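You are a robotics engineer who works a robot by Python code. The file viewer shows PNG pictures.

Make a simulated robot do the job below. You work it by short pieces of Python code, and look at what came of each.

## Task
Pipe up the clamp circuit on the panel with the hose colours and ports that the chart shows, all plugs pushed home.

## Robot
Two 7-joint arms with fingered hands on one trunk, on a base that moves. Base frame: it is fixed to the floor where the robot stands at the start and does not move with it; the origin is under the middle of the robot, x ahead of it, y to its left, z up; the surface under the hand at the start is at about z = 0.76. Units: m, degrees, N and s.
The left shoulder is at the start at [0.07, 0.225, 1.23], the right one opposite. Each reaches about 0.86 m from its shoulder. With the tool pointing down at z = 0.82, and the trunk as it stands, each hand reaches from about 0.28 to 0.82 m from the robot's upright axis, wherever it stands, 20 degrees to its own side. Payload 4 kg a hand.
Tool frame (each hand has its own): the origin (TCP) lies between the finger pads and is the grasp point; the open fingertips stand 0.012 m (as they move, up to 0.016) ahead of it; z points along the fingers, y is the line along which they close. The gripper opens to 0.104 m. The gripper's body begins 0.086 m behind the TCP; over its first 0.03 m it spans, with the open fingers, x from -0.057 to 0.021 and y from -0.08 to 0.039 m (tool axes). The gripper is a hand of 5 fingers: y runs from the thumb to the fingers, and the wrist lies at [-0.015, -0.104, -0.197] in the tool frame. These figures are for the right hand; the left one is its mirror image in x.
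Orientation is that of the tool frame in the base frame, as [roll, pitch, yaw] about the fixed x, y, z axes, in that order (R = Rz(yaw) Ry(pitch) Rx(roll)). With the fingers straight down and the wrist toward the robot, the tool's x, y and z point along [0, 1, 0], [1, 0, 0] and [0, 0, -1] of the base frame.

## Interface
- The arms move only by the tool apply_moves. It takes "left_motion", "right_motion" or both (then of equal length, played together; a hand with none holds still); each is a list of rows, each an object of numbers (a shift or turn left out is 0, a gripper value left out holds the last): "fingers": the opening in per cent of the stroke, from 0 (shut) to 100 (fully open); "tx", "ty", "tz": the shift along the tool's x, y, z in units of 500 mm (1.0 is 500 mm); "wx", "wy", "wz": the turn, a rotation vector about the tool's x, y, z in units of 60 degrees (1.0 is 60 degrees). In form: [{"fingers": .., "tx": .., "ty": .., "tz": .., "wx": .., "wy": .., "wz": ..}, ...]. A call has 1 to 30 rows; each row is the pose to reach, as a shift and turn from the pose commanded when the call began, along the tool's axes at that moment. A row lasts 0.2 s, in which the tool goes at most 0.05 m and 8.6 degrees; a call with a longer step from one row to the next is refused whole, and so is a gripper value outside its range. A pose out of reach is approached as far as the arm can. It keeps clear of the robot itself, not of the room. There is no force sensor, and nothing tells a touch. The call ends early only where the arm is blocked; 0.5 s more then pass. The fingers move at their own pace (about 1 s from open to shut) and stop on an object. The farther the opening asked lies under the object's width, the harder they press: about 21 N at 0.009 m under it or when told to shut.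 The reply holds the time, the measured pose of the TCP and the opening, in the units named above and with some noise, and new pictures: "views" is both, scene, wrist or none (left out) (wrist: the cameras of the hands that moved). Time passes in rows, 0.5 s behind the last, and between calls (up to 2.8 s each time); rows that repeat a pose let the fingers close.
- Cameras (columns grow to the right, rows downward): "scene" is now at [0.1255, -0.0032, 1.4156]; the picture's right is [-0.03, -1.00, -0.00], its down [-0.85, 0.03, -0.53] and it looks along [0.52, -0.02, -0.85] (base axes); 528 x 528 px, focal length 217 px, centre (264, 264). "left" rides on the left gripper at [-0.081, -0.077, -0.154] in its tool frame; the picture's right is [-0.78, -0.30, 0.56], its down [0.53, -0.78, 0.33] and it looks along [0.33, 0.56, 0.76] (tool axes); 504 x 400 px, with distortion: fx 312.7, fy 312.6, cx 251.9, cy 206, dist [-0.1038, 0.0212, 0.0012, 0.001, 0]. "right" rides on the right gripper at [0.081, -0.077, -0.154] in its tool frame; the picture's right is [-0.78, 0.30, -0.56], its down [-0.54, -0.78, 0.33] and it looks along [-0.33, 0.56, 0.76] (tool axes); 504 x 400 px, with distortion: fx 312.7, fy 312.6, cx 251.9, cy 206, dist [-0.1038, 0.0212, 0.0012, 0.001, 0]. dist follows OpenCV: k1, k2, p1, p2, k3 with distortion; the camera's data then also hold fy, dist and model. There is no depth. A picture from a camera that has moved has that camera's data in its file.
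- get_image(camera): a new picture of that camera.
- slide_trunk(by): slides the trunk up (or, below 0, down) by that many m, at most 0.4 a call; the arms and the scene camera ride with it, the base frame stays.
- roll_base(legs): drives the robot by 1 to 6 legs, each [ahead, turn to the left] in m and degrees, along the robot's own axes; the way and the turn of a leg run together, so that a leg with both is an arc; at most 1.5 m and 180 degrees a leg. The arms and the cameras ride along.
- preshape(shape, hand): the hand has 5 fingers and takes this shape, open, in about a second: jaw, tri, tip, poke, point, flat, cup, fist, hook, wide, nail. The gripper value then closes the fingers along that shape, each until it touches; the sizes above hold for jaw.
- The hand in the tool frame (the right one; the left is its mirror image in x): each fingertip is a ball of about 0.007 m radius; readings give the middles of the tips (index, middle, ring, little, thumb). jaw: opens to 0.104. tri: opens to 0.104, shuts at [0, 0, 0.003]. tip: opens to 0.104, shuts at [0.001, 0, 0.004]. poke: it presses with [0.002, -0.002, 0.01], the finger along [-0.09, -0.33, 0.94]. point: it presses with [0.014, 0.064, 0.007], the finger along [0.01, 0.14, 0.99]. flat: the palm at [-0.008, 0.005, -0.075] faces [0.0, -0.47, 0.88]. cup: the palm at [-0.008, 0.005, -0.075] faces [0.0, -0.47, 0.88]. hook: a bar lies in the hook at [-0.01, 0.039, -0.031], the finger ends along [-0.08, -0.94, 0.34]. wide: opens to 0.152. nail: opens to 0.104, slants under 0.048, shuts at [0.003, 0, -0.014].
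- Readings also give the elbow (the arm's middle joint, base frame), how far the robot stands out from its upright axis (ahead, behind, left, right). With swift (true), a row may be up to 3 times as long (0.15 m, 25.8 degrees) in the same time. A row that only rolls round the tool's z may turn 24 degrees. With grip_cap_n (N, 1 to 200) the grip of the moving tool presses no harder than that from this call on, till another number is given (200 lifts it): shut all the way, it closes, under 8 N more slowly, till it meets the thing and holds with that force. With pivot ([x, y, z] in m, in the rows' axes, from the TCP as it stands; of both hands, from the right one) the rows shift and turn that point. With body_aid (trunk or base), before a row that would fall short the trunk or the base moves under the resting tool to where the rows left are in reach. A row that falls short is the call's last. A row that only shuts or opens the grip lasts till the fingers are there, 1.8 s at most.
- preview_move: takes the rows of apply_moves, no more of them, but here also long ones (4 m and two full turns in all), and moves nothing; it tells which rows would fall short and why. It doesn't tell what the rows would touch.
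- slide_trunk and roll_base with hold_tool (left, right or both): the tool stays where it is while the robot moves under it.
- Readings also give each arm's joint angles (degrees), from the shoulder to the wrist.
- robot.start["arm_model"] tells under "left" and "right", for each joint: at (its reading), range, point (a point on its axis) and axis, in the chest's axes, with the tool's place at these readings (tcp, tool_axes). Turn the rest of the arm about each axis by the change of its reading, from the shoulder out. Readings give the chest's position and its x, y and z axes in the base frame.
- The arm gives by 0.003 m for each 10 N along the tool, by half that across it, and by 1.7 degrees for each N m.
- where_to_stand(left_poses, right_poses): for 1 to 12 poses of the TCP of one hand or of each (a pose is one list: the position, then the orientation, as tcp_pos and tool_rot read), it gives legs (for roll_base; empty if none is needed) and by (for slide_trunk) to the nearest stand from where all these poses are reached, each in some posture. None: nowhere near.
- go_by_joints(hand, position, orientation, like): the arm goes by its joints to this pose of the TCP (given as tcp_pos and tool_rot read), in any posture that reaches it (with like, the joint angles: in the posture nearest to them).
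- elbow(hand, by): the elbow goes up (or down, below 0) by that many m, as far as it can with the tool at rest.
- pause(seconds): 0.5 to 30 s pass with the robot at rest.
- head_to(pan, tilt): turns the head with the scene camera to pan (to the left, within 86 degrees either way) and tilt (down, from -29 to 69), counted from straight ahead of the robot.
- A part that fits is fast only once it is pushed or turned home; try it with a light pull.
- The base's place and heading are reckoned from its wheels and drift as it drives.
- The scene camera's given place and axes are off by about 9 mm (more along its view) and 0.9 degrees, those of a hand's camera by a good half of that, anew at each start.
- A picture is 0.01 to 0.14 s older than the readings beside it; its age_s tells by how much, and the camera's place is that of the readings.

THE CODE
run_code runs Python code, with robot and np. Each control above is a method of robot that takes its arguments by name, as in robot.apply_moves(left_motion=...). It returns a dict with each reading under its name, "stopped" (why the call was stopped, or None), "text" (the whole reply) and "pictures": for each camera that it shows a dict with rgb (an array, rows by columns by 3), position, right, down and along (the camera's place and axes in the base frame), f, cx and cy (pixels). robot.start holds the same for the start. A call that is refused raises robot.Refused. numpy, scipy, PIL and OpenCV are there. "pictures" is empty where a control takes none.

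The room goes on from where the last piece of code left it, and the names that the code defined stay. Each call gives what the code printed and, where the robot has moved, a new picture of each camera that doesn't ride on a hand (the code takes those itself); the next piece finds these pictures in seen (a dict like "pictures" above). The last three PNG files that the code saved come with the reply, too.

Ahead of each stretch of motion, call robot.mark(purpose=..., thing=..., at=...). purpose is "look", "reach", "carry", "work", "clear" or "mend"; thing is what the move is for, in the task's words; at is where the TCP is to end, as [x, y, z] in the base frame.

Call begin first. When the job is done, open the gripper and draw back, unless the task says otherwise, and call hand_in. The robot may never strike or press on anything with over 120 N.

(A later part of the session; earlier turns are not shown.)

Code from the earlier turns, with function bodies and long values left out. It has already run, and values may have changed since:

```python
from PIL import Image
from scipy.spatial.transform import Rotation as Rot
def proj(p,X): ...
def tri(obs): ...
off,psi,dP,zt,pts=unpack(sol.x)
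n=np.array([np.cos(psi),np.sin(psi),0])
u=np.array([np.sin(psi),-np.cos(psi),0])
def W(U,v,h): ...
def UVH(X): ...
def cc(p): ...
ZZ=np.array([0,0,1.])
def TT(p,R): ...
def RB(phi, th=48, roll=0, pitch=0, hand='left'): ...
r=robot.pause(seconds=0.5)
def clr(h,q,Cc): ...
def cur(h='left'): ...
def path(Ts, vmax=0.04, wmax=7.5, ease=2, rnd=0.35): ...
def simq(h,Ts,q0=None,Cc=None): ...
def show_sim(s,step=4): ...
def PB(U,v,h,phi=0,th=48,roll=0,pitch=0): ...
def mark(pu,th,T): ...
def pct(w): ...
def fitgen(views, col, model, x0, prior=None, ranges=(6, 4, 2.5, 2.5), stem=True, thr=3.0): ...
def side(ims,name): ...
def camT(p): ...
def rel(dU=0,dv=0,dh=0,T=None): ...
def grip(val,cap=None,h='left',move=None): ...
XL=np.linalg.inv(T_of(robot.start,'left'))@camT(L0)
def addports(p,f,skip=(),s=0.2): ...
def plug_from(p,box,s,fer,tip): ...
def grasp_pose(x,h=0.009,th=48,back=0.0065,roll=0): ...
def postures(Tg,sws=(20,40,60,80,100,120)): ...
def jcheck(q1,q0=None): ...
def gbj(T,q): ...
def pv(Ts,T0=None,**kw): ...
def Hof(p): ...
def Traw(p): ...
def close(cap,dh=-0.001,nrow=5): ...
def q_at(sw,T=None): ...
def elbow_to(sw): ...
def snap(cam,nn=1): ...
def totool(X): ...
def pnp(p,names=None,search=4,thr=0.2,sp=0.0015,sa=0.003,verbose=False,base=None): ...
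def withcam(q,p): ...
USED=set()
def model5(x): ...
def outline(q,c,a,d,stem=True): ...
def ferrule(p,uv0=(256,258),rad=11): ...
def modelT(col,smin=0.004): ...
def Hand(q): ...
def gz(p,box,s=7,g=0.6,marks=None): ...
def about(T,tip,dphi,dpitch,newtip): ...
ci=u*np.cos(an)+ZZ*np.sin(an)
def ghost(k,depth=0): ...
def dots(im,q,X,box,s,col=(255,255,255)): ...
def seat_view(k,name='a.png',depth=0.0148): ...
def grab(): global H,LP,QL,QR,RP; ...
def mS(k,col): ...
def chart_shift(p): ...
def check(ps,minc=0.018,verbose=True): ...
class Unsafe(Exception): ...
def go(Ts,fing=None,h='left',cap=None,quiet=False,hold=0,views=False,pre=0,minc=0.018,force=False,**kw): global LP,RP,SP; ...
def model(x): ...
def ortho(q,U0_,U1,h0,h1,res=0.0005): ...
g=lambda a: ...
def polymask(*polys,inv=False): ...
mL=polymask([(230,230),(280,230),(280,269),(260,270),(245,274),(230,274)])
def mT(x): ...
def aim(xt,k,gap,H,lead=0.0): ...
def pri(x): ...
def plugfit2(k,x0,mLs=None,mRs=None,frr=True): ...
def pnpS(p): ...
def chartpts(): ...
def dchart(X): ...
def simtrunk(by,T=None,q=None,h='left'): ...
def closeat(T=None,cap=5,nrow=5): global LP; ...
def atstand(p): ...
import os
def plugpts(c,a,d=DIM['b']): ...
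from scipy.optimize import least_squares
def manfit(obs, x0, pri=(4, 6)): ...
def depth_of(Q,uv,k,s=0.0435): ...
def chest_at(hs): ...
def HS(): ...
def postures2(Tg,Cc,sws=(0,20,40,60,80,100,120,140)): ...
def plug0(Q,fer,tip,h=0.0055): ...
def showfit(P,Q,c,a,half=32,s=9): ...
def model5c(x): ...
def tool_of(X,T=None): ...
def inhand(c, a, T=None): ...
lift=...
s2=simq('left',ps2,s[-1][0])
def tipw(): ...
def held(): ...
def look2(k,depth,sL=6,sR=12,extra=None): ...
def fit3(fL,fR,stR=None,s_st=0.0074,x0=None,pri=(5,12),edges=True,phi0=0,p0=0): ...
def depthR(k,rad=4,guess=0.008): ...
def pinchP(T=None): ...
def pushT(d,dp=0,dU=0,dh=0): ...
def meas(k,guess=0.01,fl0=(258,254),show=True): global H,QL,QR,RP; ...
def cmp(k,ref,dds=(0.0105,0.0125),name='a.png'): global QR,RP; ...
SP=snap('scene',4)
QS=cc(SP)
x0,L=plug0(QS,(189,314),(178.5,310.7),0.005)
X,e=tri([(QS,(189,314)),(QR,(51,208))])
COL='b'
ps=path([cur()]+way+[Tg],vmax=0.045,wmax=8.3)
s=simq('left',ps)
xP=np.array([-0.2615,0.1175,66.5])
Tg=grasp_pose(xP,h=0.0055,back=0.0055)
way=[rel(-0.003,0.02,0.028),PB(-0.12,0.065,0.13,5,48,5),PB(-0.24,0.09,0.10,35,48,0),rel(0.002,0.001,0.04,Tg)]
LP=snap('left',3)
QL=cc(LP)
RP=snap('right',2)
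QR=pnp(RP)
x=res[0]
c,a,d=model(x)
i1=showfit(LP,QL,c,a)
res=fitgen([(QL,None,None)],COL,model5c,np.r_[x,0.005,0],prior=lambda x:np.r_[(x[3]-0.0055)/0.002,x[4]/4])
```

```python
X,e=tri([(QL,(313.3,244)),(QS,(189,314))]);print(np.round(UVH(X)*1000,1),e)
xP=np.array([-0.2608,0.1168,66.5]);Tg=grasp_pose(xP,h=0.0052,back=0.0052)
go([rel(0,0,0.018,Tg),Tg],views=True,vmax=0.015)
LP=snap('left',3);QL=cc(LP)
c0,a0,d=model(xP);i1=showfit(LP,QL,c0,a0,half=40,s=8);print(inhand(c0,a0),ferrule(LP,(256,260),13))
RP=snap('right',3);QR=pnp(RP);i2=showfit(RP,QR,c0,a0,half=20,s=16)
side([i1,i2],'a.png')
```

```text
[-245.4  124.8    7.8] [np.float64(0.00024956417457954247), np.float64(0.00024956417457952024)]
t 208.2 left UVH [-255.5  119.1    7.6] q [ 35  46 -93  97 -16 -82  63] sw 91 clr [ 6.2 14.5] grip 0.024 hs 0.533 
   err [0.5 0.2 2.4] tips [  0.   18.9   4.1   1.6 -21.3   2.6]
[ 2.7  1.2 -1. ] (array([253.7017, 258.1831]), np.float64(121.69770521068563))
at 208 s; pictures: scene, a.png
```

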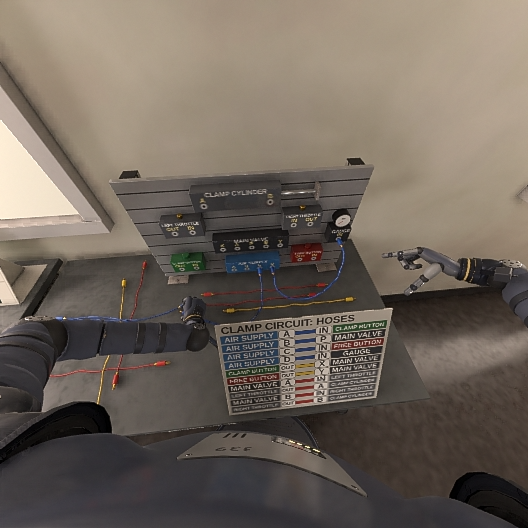

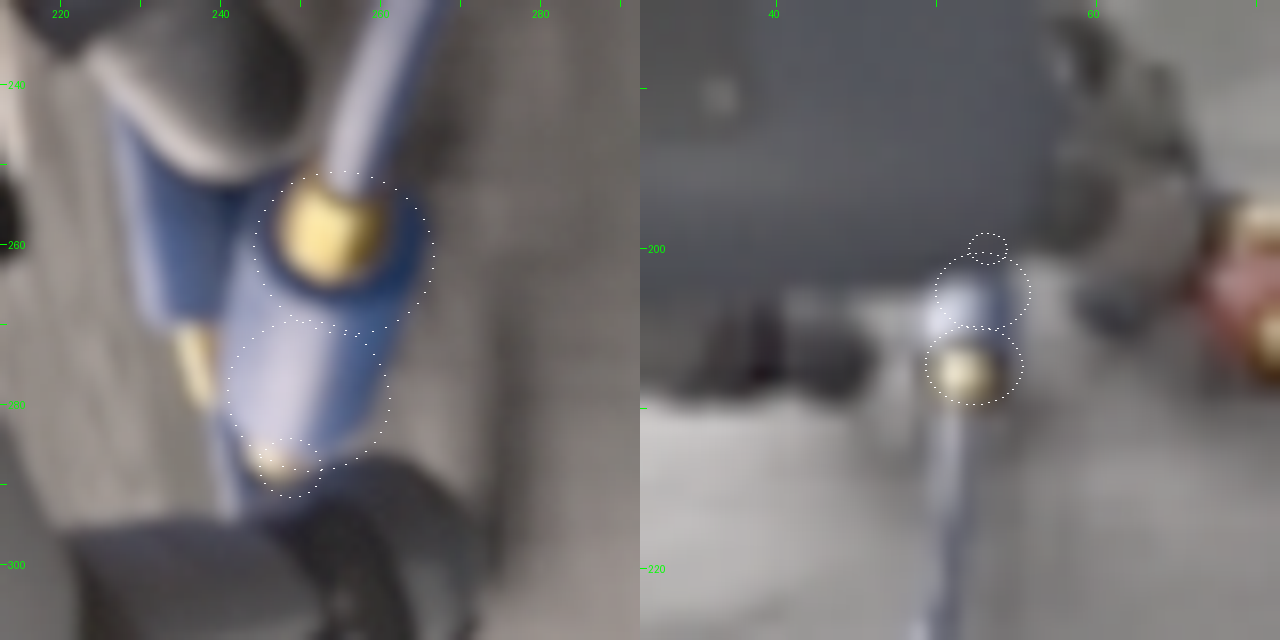

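```python
closeat(rel(0,0,0.0012),cap=5,nrow=4);print(ferrule(LP,(255,259),12),tipw())
way=[rel(0,0,0.03),PB(-0.23,0.09,0.10,35,48,0),PB(-0.13,0.06,0.16,3,48,10),PB(0.03,0.056,0.185,0,48,15),PB(0.16,0.056,0.17,0,48,15),PB(0.2255,0.054,0.122,0,47,12)]
ps=path([cur()]+way,vmax=0.04,wmax=8.3);s=simq('left',ps);show_sim(s,3)
if held() and check(ps):
    mark('carry','second blue hose plug to FREE BUTTON IN',way[-1])
    go(way,views=True,vmax=0.04,wmax=8.3);print(tipw(),ferrule(LP,(258,257),11))
    RP=snap('right',3);LP=snap('left',2);QL=pnp(LP,verbose=True);H=Hand(QL);QR=pnp(RP)
    side([Image.fromarray(g(LP['rgb'])),Image.fromarray(g(RP['rgb']))],'b.png')
    side(look2('FI',-0.02,extra=pts['FI']+0.003*ci),'a.png')
```

```text
t 209.6 left UVH [-254.6  118.5   10. ] q [ 35  46 -93  97 -17 -82  63] sw 91 clr [ 6.  14.5] grip 0.0025 hs 0.535 
tips [ -0.1  12.4   5.6   0.3 -10.8   2.6]
(array([254.701 , 253.9575]), np.float64(116.05622025426574)) 23.2
   0 [ 36  47 -93 100 -16 -83  62] True [ 5.7 14.6] sw 92
   3 [ 42  59 -97 112 -21 -68  52] True [ 6.6 14.1] sw 101
   6 [ 49  66 -98 115 -27 -43  47] True [ 8.9 12.4] sw 105
   9 [ 54  62 -95 111 -32 -22  49] True [8.  9.8] sw 100
   12 [ 60  47 -98 108 -23 -29  44] True [3.2 9.2] sw 92
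   15 [ 62  28 -99  96 -17 -36  42] True [3.8 9.1] sw 86
   18 [  60   10 -100   75  -15  -33   41] True [4.9 8.8] sw 83
   19 [  59    8 -100   72  -15  -33   41] True [4.7 8.8] sw 83
check True ik True min clr [3.2 8.8] at 12 / 20 end [  59    8 -100   72  -15  -33   41] sw 83
t 214.1 left UVH [223.8  51.5 117.2] q [ 59   8 -99  71 -14 -32  40] sw 81 clr [4.8 8.4] grip 0.0023 hs 0.533 
   err [-1.7 -2.5 -4.8] tips [ -0.5  11.7   5.   -1.3 -11.7   2.8]
23.4 (array([258.6025, 254.2014]), np.float64(107.11630987902714))
pnp left ['FO'] shift mm [ 0.9 -1.7  0.7] deg [ 0.07  0.04 -0.02] rms 0.01
at 214 s; pictures: scene, b.png, a.png
```

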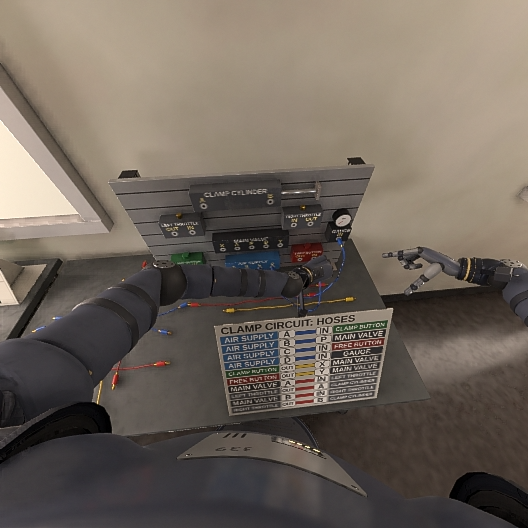

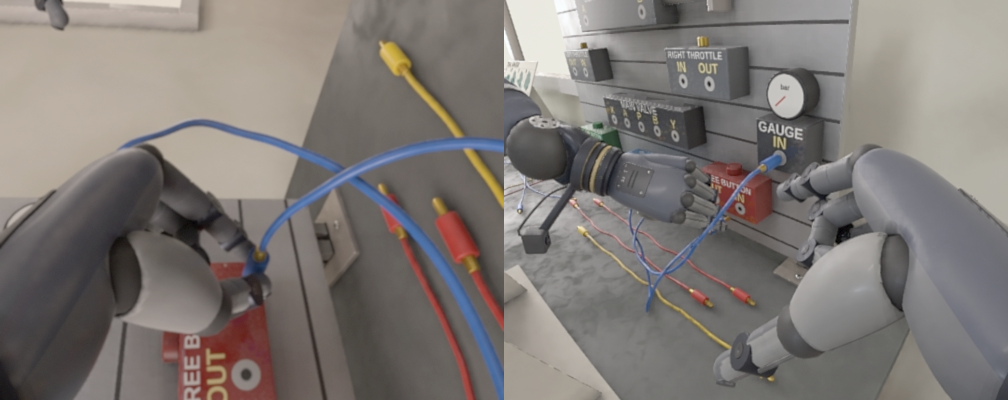

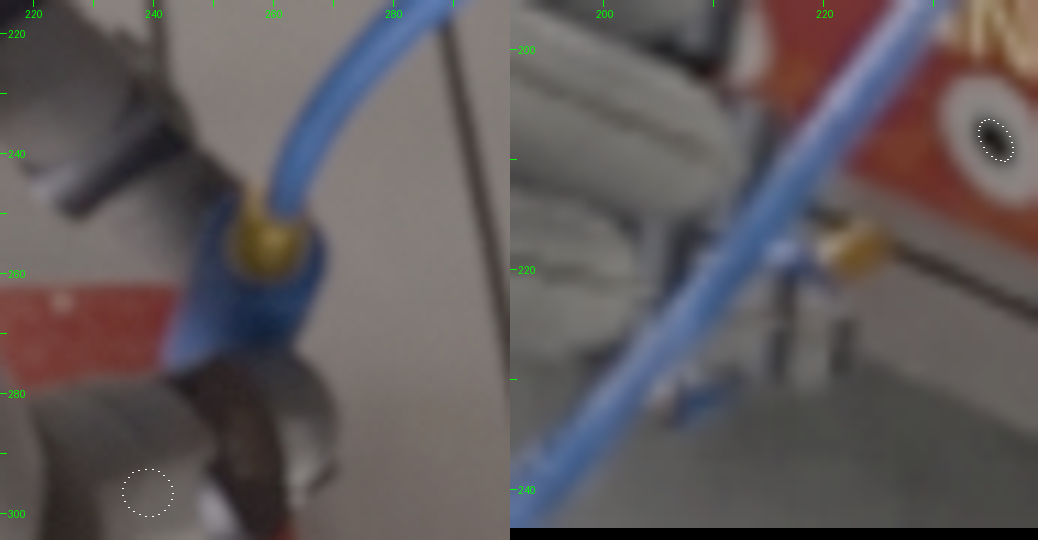

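```python
def fit4(obs,edges=True,along=0.002,sal=0.004,verbose=True,mask=None):
    # obs: (cam,s,uv,sigma); priors from the pinch
    P=pinchP(H);yH=H[:3,1];a0=H[:3,0]*np.cos(np.radians(48))+H[:3,2]*np.sin(np.radians(48));up=np.cross(yH,a0)
    def pr(x):
        c,a,d=mT(x);t=W(*x[:3]);dd=c-P;off=dd-a*(dd@a)
        return np.r_[np.concatenate([(proj(q,t-a*s)-np.array(uv))/sg for q,s,uv,sg in obs]),off@yH/0.0008,off@up/0.002,(dd@a-along)/sal,np.degrees(a@yH)/2.5,np.degrees(a@up)/12]
    t0=UVH(P+a0*0.029);x0=np.r_[t0,np.degrees(np.arctan2(-a0@u,a0@n)),np.degrees(np.arcsin(a0[2]))]
    xm=least_squares(pr,x0,x_scale=[.001,.001,.001,1,1]).x
    if verbose: print('points',np.round(xm[:3]*1000,1),xm[3:].round(1),pr(xm).round(1))
    if not edges: return xm
    xe=fitgen([(QL,mL if mask is None else mask,None)],COL,mT,xm,ranges=(4,3,2,2),prior=pr,stem=False)[0]
    if verbose: print('edges ',np.round(xe[:3]*1000,1),xe[3:].round(1),pr(xe).round(1))
    return xm,xe
xm,xe=fit4([(QL,0.0435,(258.6,254.5),0.6),(QR,0.0068,(222.7,218.2),0.4)])
c,a,d=mT(xm);side(look2('FI',-0.02,extra=plugpts(c,a)),'a.png');print(inhand(c,a,H),np.round(UVH(pts['FI'])*1000,1))
```

```text
points [226.2  20.3 113.8] [-0.3  2. ] [-0.1 -0.1  0.  -0.1 -0.4 -0.7  0.2  0.3  0.3]
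edges  [225.4  19.5 112.6] [2.  1.5] [ 1.3 -1.4  0.5  0.6 -0.1 -1.2  0.4 -0.7  0.3]
[ 2.9 -0.  -1.4] [226.4   0.  116.5]
at 214 s; pictures: a.png
```

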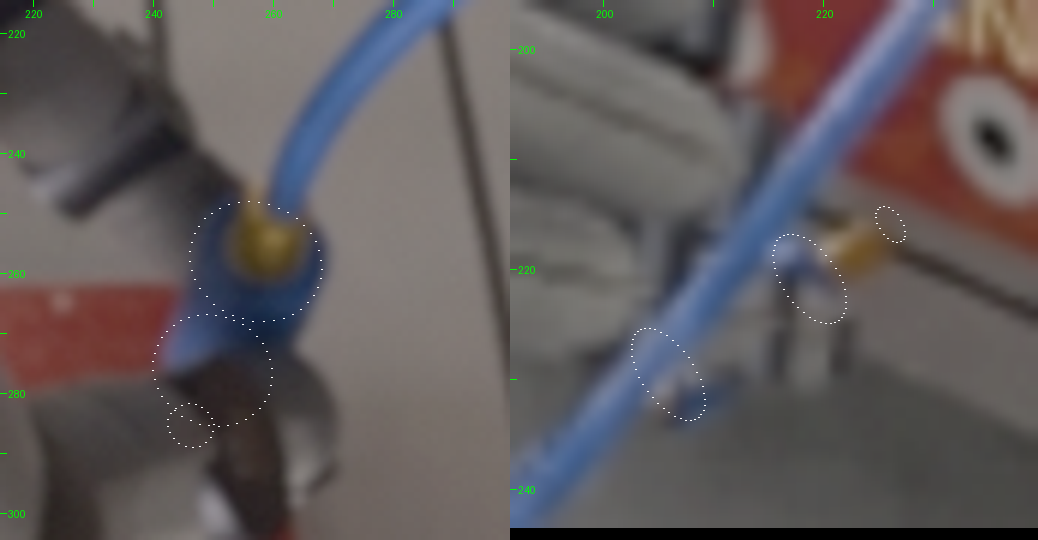

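```python
xt=(xm+xe)/2
T=aim(xt,'FI',0.0035,H)
go([T],views=True,vmax=0.007,wmax=4)
def relook(k):
    global RP,LP,QL,H,QR
    nm=[j for j in pts if j not in USED and j!=k]
    RP=snap('right',3);LP=snap('left',2);QL=pnp(LP,names=nm);H=Hand(QL);QR=pnp(RP,names=nm);print('hand',np.round(UVH(H[:3,3])*1000,1),'pinch',np.round(UVH(pinchP(H))*1000,1),list(QL.get('f_',[])),'tipw',tipw())
relook('FI');side(look2('FI',-0.0035),'a.png');print(ferrule(LP,(258,254),11))
```

```text
t 215.4 left UVH [223.5  36.  122. ] q [  61    8 -100   68  -10  -28   38] sw 84 clr [6.6 6.5] grip 0.0023 hs 0.533 
   err [-0.4  1.   0.5] tips [ -0.5  11.7   5.   -1.3 -11.7   2.8]
hand [225.5  36.7 121.7] pinch [226.2  34.6 118.4] ['FO'] tipw 23.4
(array([258.3662, 253.2944]), np.float64(108.47508300767542))
at 215 s; pictures: scene, a.png
```

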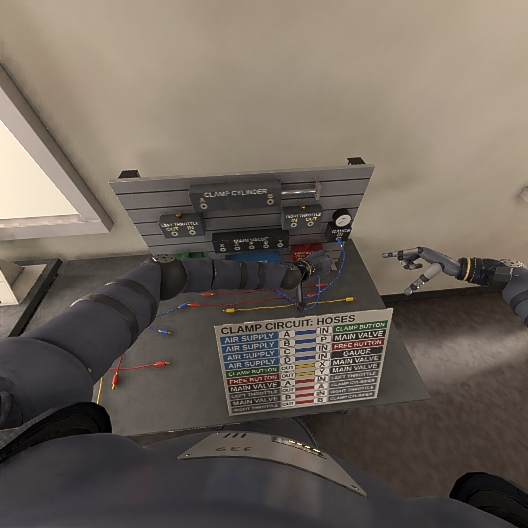

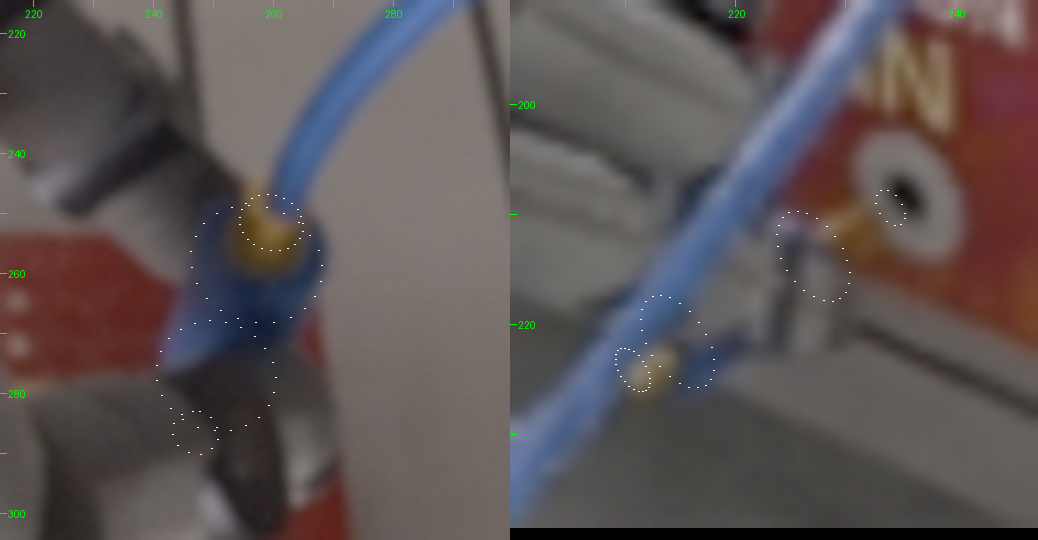

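```python
mark('work','push blue plug into FREE BUTTON IN',rel(0,-0.017,0))
f0=ferrule(LP,(258,254),11)[0]
go([rel(0,-0.012,0)],views=True,vmax=0.004)
relook('FI');ims=look2('FI',0.006);f1=ferrule(LP,(258,254),11)[0];print(f0,f1,depthR('FI',guess=0.005))
side(ims,'a.png')
```

```text
t 216.9 left UVH [224.6  25.8 122. ] q [  62    7 -101   66  -10  -25   40] sw 86 clr [7.1 5.5] grip 0.0024 hs 0.533 
   err [1.  1.9 0. ] tips [ -0.5  11.7   5.    0.2 -12.1   3.2]
hand [225.6  25.2 121.7] pinch [226.   22.4 118.7] ['FO'] tipw 23.8
[258.3662 253.2944] [259.2723 252.7629] (array([218.2, 220.6]), (np.float64(6.0), np.float64(0.91)))
at 217 s; pictures: scene, a.png
```

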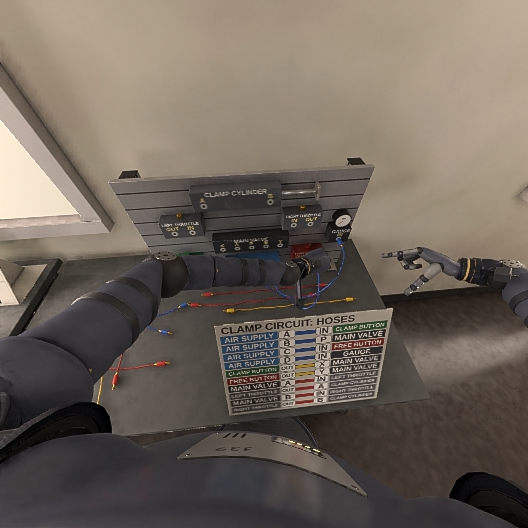

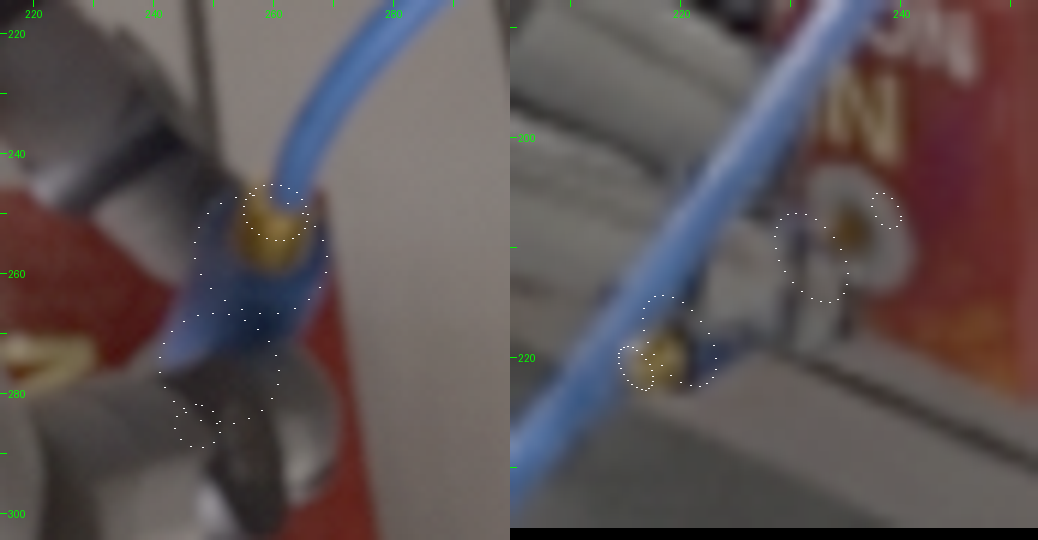

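```python
go([rel(0,-0.0115,0.0006)],views=True,vmax=0.005,cap=200,fing=0,pre=1)
relook('FI');ims=look2('FI',0.0125);print(ferrule(LP,(258,252),11),depthR('FI',guess=0.011))
side(ims,'a.png')
```

```text
t 218.2 left UVH [226.5  18.9 123.1] q [  62    6 -101   64   -9  -24   40] sw 87 clr [7.4 4.8] grip 0.0012 hs 0.533 
   err [1.9 4.6 0.5] tips [ -1.2  10.2   4.6  -0.8 -10.3   3.1]
hand [226.3  18.6 122.8] pinch [227.   16.6 119.4] ['FO'] tipw 20.5
(array([262.3839, 250.2334]), np.float64(131.98603297719677)) (array([221.2, 219.5]), (np.float64(10.8), np.float64(0.99)))
at 218 s; pictures: scene, a.png
```

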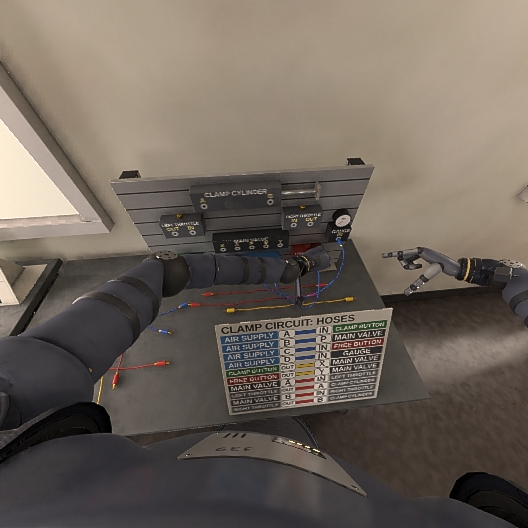

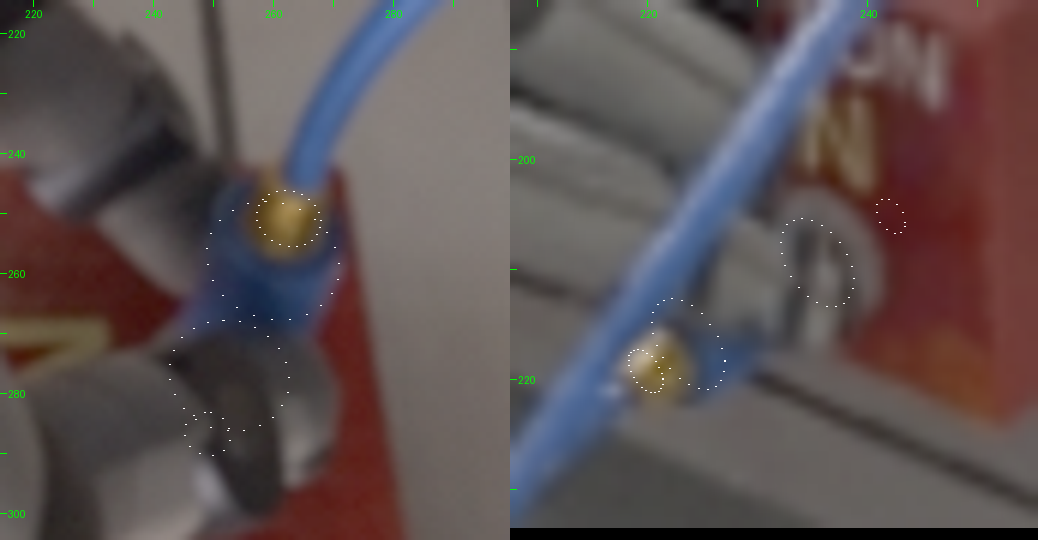

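```python
go([rel(-0.001,-0.002,0.0)],vmax=0.004,fing=0)
RP=snap('right',2);QR=pnp(RP);print(depthR('FI',guess=0.011),tipw())
mark('work','light pull on the blue plug in FREE BUTTON IN',rel(0,0.004,0))
go([rel(0,0.013,-0.001)],views=True,vmax=0.005,cap=6,fing=0)
relook('FI');ims=look2('FI',0.0125);print(ferrule(LP,(258,254),11),depthR('FI',guess=0.01))
side(ims,'a.png')
```

```text
t 219.2 left UVH [224.4  18.  124.2] q [  62    6 -101   64   -9  -23   40] sw 87 clr [7.5 4.7] grip 0.0015 hs 0.533 
   err [-1.1  1.2  1.1] tips [ -1.2  10.2   4.6  -0.8 -10.3   3.1]
(array([221.5, 218.8]), (np.float64(11.6), np.float64(0.42))) 20.5
t 220.7 left UVH [222.8  21.  120.6] q [  62    7 -100   65  -10  -25   40] sw 85 clr [7.1 5.2] grip 0.0017 hs 0.533 
   err [ -1.6 -10.1  -2.6] tips [  0.2  11.3   5.5   1.9 -10.3   2.8]
hand [223.9  20.9 121.2] pinch [224.9  17.3 119.1] ['FO'] tipw 21.6
(array([259.0351, 253.8106]), np.float64(103.68988359138676)) (array([219.3, 218.6]), (np.float64(10.1), np.float64(0.19)))
at 221 s; pictures: scene, a.png
```

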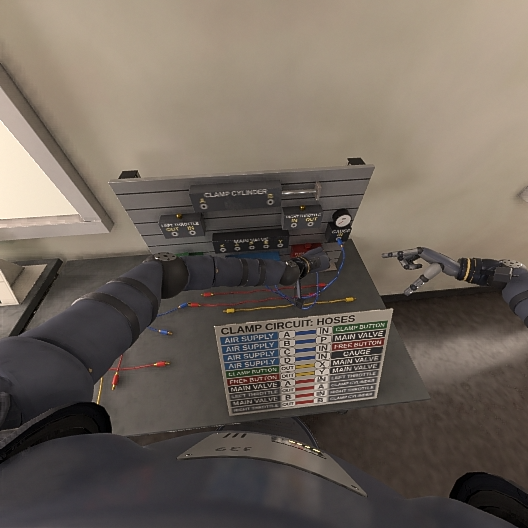

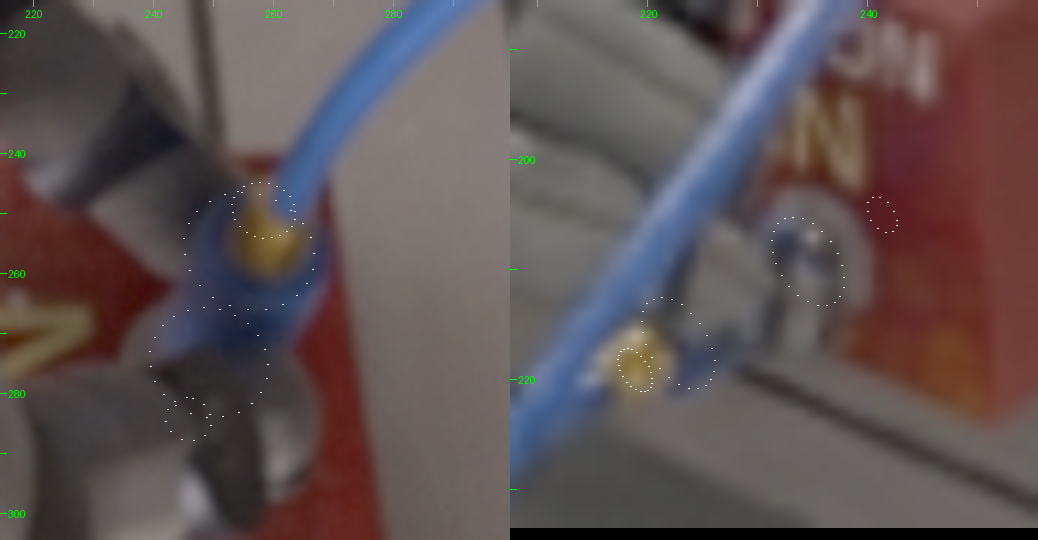

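```python
USED.add('FI')
print(off);print(XL.round(4))
def Xmount(h,N=12):
    Xs=[]
    for i in range(N):
        o=robot.get_image(camera=h);p=dict(o['pictures'][h],cam=h)
        T=TT(np.array(o[h+'_tcp_pos']),Rot.from_euler('xyz',o[h+'_tool_rot'],degrees=True).as_matrix()) if h+'_tcp_pos' in o else cur(h)
        Xs.append(np.linalg.inv(T)@camT(p))
    Xs=np.array(Xs);print(Xs[:,:3,3].std(0));return TT(Xs[:,:3,3].mean(0),Rot.from_matrix(Xs[:,:3,:3]).mean().as_matrix())
XRr=Xmount('right',4);XLr=Xmount('left',4);print(XRr.round(4));print(XLr.round(4))
LP=snap('left',2);print((np.linalg.inv(Hand(cc(LP)))@camT(cc(LP))).round(4))
```

```text
{'scene': array([ 0.0084,  0.0002, -0.0067, -0.0272, -0.0056,  0.0047]), 'right': array([-0.0057,  0.0006,  0.0015,  0.0024,  0.0013, -0.0089]), 'left': array([ 0.0024, -0.0007,  0.0046, -0.0028,  0.0073,  0.0059])}
[[-0.775   0.5344  0.3373 -0.081 ]
 [-0.2948 -0.7779  0.555  -0.077 ]
 [ 0.5589  0.3307  0.7604 -0.154 ]
 [ 0.      0.      0.      1.    ]]
[0. 0. 0.]
[0. 0. 0.]
[[-0.7765 -0.535  -0.3327  0.0797]
 [ 0.2963 -0.7762  0.5566 -0.0774]
 [-0.556   0.3336  0.7612 -0.153 ]
 [ 0.      0.      0.      1.    ]]
[[-0.7761  0.5341  0.3352 -0.078 ]
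 [-0.2964 -0.7783  0.5536 -0.0768]
 [ 0.5565  0.3303  0.7624 -0.1555]
 [ 0.      0.      0.      1.    ]]
[[-0.7743  0.538   0.3331 -0.0817]
 [-0.3034 -0.7777  0.5506 -0.0746]
 [ 0.5553  0.3253  0.7654 -0.1493]
 [ 0.      0.      0.      1.    ]]
at 221 s; pictures: none, as the robot has not moved
```

```python
Mx=np.diag([-1,1,1,1.])
XR=Mx@XL@Mx; XR[:3,0]*=1
print(XR.round(4),np.linalg.det(XR[:3,:3]))
XN={'left':XL,'right':XR}
RP=snap('right',4);LP=snap('left',4)
XC={h:np.linalg.inv(camT(p)@np.linalg.inv(XN[h]))@camT(cc(p)) for h,p in (('left',LP),('right',RP))}
print(XC['right'].round(4))
def toolcam(p,h):
    X=XC[h];q=dict(p);q['position']=X[:3,3];q['right']=X[:3,0];q['down']=X[:3,1];q['along']=X[:3,2];return q
def balls(q,cs,R=0.007):
    out=[]
    for c in cs:
        d=c-q['position'];d/=np.linalg.norm(d);e1=np.cross(d,[0,0,1.]);e1/=np.linalg.norm(e1);e2=np.cross(d,e1);t=np.linspace(0,2*np.pi,40);out.append(c+R*(np.cos(t)[:,None]*e1+np.sin(t)[:,None]*e2))
    return np.vstack(out)
q=toolcam(RP,'right');tp=np.array(r['right_fingertips'])[[0,4]];ims=[]
for t_ in tp:
    c=proj(q,t_);b=(int(c[0])-30,int(c[1])-30,int(c[0])+30,min(400,int(c[1])+30));ims.append(dots(gz(RP,b,s=8),q,balls(q,[t_]),b,8))
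q=toolcam(LP,'left');tp=np.array(r['left_fingertips'])[[0,4]];b=(220,225,290,305);ims.append(dots(gz(LP,b,s=7),q,balls(q,tp),b,7))
os.remove('t.png');side(ims,'a.png')
```

```text
[[-0.775  -0.5344 -0.3373  0.081 ]
 [ 0.2948 -0.7779  0.555  -0.077 ]
 [-0.5589  0.3307  0.7604 -0.154 ]
 [ 0.      0.      0.      1.    ]] 0.9999999999999988
[[-0.7698 -0.542  -0.337   0.0845]
 [ 0.301  -0.7739  0.5572 -0.0783]
 [-0.5628  0.3276  0.7589 -0.1495]
 [ 0.      0.      0.      1.    ]]
at 221 s; pictures: a.png
```

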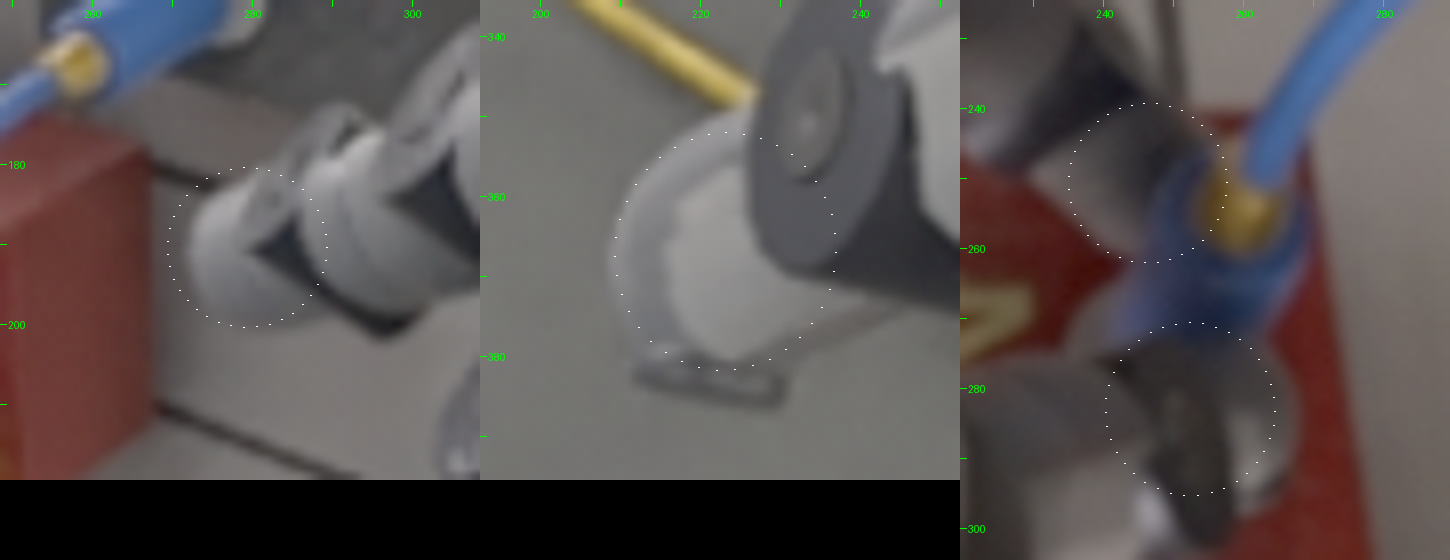

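```python
def PR(U,v,h,phi=0,th=48,roll=0,pitch=0): return TT(W(U,v,h),RB(phi,th,roll,pitch,'right'))
xN=[-0.463,0.40,187];Tg=grasp_pose(xN,h=0.0052,back=0.0052)
way=[rel(-0.003,0.02,0.028),PB(0.14,0.056,0.18,0,48,15),PB(-0.13,0.06,0.18,8,48,10),PB(-0.32,0.13,0.17,70,48,0),PB(-0.43,0.28,0.12,140,48,0),rel(0,-0.012,0.045,Tg)]
ps=path([cur()]+way+[Tg],vmax=0.048,wmax=8.3);s=simq('left',ps);show_sim(s,5);print()
lift=[rel(0,0,0.03,Tg),PB(-0.47,0.355,0.15,160,48,0,12),PB(-0.49,0.24,0.30,100,48,0,42),PB(-0.50,0.11,0.43,55,48,0,68),PB(-0.46,0.10,0.55,30,48,0,76),PB(-0.15,0.13,0.68,5,48,0,78),PB(0.2,0.14,0.715,-10,48,0,78)]
s2=simq('left',path([Tg]+lift),s[-1][0]);show_sim(s2,3);print()
dn=[PB(0.19,0.11,0.5,-5,48,5,55),PB(0.17,0.06,0.3,0,48,12,20),PB(0.174,0.054,0.122,0,48,12,0)]
s3=simq('left',path([lift[-1]]+dn),s2[-1][0]);show_sim(s3,3);print()
Tr=PR(0.2,0.15,0.275,-90,48,0,-90)
s4=simq('right',path([cur('right'),Tr]));show_sim(s4,2);print()
s5=simq('right',path([Tr,PR(0.33,0.12,0.28,-30,48,0,-40),PR(0.38,0.10,0.24,10,48,0,0)]),s4[-1][0]);show_sim(s5,2);print()
s6=simq('right',path([PR(0.38,0.10,0.24,10,48,0,0),PR(0.3,0.08,0.3,5,48,0,0),PR(0.15,0.06,0.28,0,48,0,0),PR(0.096,0.052,0.206,0,48,0,0)]),s5[-1][0]);show_sim(s6,2)
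```

```text
Traceback (most recent call last):
  File "code143", line 5, in <module>
    ps=path([cur()]+way+[Tg],vmax=0.048,wmax=8.3);s=simq('left',ps);show_sim(s,5);print()
                                                    ~~~~^^^^^^^^^^^
  File "code142", line 14, in balls
    d=c-q['position'];d/=np.linalg.norm(d);e1=np.cross(d,[0,0,1.]);e1/=np.linalg.norm(e1);e2=np.cross(d,e1);t=np.linspace(0,2*np.pi,40);out.append(c+R*(np.cos(t)[:,None]*e1+np.sin(t)[:,None]*e2))
        ~^^^^^^^^^^^^
TypeError: string indices must be integers, not 'str'
at 221 s; pictures: none, as the robot has not moved
```

```python
import linecache,gc,types,dis
tipballs=balls
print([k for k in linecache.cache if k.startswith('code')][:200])
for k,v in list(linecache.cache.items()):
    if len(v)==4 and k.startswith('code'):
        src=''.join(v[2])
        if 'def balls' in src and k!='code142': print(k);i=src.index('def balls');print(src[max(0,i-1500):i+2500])
olds=[o for o in gc.get_objects() if isinstance(o,types.FunctionType) and o.__name__=='balls'];print(olds,[o.__code__.co_filename for o in olds])
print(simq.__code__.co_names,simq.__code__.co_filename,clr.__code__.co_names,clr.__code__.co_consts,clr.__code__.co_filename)
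```

```text
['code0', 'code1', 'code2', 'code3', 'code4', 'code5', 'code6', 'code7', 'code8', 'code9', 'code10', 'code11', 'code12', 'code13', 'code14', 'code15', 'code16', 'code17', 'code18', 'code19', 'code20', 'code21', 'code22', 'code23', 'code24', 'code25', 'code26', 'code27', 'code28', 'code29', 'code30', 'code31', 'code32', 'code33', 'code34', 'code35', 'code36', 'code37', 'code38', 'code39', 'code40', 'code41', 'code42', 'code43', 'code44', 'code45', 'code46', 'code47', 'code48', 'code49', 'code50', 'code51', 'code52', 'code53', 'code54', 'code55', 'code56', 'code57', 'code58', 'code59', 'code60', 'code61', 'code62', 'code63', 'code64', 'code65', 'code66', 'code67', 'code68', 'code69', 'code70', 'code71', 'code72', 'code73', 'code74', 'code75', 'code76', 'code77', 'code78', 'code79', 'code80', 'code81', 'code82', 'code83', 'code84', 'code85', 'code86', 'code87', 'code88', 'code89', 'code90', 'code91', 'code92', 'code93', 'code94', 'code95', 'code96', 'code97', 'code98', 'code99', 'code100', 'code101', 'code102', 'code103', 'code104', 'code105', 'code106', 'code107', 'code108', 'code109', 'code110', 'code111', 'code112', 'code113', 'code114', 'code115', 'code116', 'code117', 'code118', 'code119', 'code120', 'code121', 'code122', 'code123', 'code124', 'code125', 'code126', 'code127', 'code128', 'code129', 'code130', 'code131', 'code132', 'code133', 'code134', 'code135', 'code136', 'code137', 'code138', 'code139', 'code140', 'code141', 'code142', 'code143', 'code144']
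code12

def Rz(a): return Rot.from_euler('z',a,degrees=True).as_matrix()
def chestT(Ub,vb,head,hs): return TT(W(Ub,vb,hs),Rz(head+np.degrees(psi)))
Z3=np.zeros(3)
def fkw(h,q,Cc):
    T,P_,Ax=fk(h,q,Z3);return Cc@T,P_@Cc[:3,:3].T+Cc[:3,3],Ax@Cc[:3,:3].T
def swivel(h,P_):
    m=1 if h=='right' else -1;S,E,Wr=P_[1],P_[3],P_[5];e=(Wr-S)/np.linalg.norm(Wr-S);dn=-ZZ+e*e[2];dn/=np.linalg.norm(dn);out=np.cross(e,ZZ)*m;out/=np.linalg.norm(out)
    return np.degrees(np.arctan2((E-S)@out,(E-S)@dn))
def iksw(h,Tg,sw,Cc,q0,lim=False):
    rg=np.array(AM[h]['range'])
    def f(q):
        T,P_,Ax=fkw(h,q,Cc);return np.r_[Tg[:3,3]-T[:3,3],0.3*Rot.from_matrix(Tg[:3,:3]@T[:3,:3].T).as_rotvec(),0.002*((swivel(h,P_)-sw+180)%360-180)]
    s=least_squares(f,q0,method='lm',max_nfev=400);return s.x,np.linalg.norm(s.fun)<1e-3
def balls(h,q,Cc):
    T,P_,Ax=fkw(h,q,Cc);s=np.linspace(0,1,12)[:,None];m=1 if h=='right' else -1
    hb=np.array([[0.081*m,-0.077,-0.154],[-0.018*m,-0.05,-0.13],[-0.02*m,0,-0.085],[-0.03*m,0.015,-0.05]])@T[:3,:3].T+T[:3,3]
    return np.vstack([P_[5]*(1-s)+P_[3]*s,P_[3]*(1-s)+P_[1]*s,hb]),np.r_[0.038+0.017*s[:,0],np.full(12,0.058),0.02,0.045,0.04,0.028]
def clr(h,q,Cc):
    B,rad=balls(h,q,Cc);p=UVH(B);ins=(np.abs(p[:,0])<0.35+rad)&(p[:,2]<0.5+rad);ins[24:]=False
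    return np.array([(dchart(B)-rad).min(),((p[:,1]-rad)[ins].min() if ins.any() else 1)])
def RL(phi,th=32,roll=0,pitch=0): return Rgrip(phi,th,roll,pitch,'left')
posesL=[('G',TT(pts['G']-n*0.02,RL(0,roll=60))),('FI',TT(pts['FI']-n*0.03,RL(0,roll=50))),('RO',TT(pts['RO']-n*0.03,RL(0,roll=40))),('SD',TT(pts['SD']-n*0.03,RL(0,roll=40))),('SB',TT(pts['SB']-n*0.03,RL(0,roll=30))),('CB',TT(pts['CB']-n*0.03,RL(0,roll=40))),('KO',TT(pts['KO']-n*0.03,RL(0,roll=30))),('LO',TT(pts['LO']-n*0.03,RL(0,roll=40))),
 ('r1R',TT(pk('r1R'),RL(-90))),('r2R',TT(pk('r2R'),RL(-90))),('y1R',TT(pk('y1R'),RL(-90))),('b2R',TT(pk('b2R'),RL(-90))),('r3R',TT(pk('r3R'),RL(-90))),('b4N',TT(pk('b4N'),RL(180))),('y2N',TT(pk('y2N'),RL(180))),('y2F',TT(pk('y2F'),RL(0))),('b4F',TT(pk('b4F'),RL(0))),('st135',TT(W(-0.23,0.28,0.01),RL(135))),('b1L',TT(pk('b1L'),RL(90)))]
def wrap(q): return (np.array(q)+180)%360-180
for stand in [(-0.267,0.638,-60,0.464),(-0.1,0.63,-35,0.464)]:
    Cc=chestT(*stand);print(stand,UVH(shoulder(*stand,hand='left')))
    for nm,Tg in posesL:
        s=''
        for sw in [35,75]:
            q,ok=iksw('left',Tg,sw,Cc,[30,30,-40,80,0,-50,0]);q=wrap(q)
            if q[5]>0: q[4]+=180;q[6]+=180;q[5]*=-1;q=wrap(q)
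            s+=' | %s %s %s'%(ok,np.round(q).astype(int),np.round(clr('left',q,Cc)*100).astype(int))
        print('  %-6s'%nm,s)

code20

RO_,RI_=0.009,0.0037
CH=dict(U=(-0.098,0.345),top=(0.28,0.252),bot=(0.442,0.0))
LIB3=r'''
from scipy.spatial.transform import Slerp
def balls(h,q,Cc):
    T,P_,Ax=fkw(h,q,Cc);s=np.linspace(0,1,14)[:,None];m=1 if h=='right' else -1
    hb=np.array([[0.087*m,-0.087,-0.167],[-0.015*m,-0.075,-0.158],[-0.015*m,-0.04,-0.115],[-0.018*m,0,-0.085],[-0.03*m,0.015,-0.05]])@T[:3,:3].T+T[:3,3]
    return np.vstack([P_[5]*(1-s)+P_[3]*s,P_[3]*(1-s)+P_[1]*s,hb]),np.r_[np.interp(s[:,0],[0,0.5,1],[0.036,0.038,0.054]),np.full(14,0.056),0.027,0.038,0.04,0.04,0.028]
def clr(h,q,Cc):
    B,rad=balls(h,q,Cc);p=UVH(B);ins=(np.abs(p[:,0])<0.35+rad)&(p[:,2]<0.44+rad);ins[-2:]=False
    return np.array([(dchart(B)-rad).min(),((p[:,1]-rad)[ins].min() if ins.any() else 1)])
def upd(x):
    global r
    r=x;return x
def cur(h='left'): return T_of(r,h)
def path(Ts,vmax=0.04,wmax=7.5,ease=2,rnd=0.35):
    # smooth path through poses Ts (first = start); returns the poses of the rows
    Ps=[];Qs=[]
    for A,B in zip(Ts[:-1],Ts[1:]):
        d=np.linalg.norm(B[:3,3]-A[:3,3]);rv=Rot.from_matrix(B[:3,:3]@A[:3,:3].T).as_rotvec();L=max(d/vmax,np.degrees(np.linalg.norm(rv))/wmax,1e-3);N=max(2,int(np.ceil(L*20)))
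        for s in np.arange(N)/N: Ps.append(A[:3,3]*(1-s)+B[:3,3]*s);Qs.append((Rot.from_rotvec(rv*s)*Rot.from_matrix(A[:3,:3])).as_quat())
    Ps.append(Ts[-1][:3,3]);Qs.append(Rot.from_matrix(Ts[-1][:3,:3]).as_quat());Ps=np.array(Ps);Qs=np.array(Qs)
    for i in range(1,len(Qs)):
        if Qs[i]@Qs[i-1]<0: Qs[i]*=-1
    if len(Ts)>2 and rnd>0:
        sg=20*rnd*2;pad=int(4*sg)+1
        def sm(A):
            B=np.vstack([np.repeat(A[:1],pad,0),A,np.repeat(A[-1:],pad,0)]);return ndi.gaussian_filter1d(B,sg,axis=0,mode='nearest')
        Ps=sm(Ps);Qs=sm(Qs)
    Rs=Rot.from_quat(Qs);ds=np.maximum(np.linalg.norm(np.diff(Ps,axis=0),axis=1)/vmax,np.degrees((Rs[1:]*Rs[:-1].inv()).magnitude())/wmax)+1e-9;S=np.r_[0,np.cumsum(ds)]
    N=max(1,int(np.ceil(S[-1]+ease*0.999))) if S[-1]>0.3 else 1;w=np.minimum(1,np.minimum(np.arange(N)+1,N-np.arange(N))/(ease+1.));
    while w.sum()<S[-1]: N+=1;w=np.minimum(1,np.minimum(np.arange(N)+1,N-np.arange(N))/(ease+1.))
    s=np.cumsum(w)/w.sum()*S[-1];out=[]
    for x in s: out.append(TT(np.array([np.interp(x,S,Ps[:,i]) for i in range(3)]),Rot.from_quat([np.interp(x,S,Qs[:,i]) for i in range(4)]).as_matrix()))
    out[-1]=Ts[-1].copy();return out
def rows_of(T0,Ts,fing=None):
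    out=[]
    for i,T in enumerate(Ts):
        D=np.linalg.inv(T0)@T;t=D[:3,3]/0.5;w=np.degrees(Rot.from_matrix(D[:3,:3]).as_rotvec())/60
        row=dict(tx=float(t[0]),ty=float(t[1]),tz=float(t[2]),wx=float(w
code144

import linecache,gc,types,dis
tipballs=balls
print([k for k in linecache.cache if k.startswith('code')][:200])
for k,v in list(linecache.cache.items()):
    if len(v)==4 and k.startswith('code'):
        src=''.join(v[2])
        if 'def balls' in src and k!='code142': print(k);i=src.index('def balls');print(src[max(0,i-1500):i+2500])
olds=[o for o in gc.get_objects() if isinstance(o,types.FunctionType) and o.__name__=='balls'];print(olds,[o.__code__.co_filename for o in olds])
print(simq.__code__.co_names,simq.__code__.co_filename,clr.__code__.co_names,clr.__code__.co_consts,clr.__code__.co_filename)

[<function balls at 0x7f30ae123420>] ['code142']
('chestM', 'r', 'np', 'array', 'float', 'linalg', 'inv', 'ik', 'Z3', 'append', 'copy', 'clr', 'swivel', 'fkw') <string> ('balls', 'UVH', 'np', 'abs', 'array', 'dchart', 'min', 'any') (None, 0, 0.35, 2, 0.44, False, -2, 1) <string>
at 221 s; pictures: none, as the robot has not moved
```

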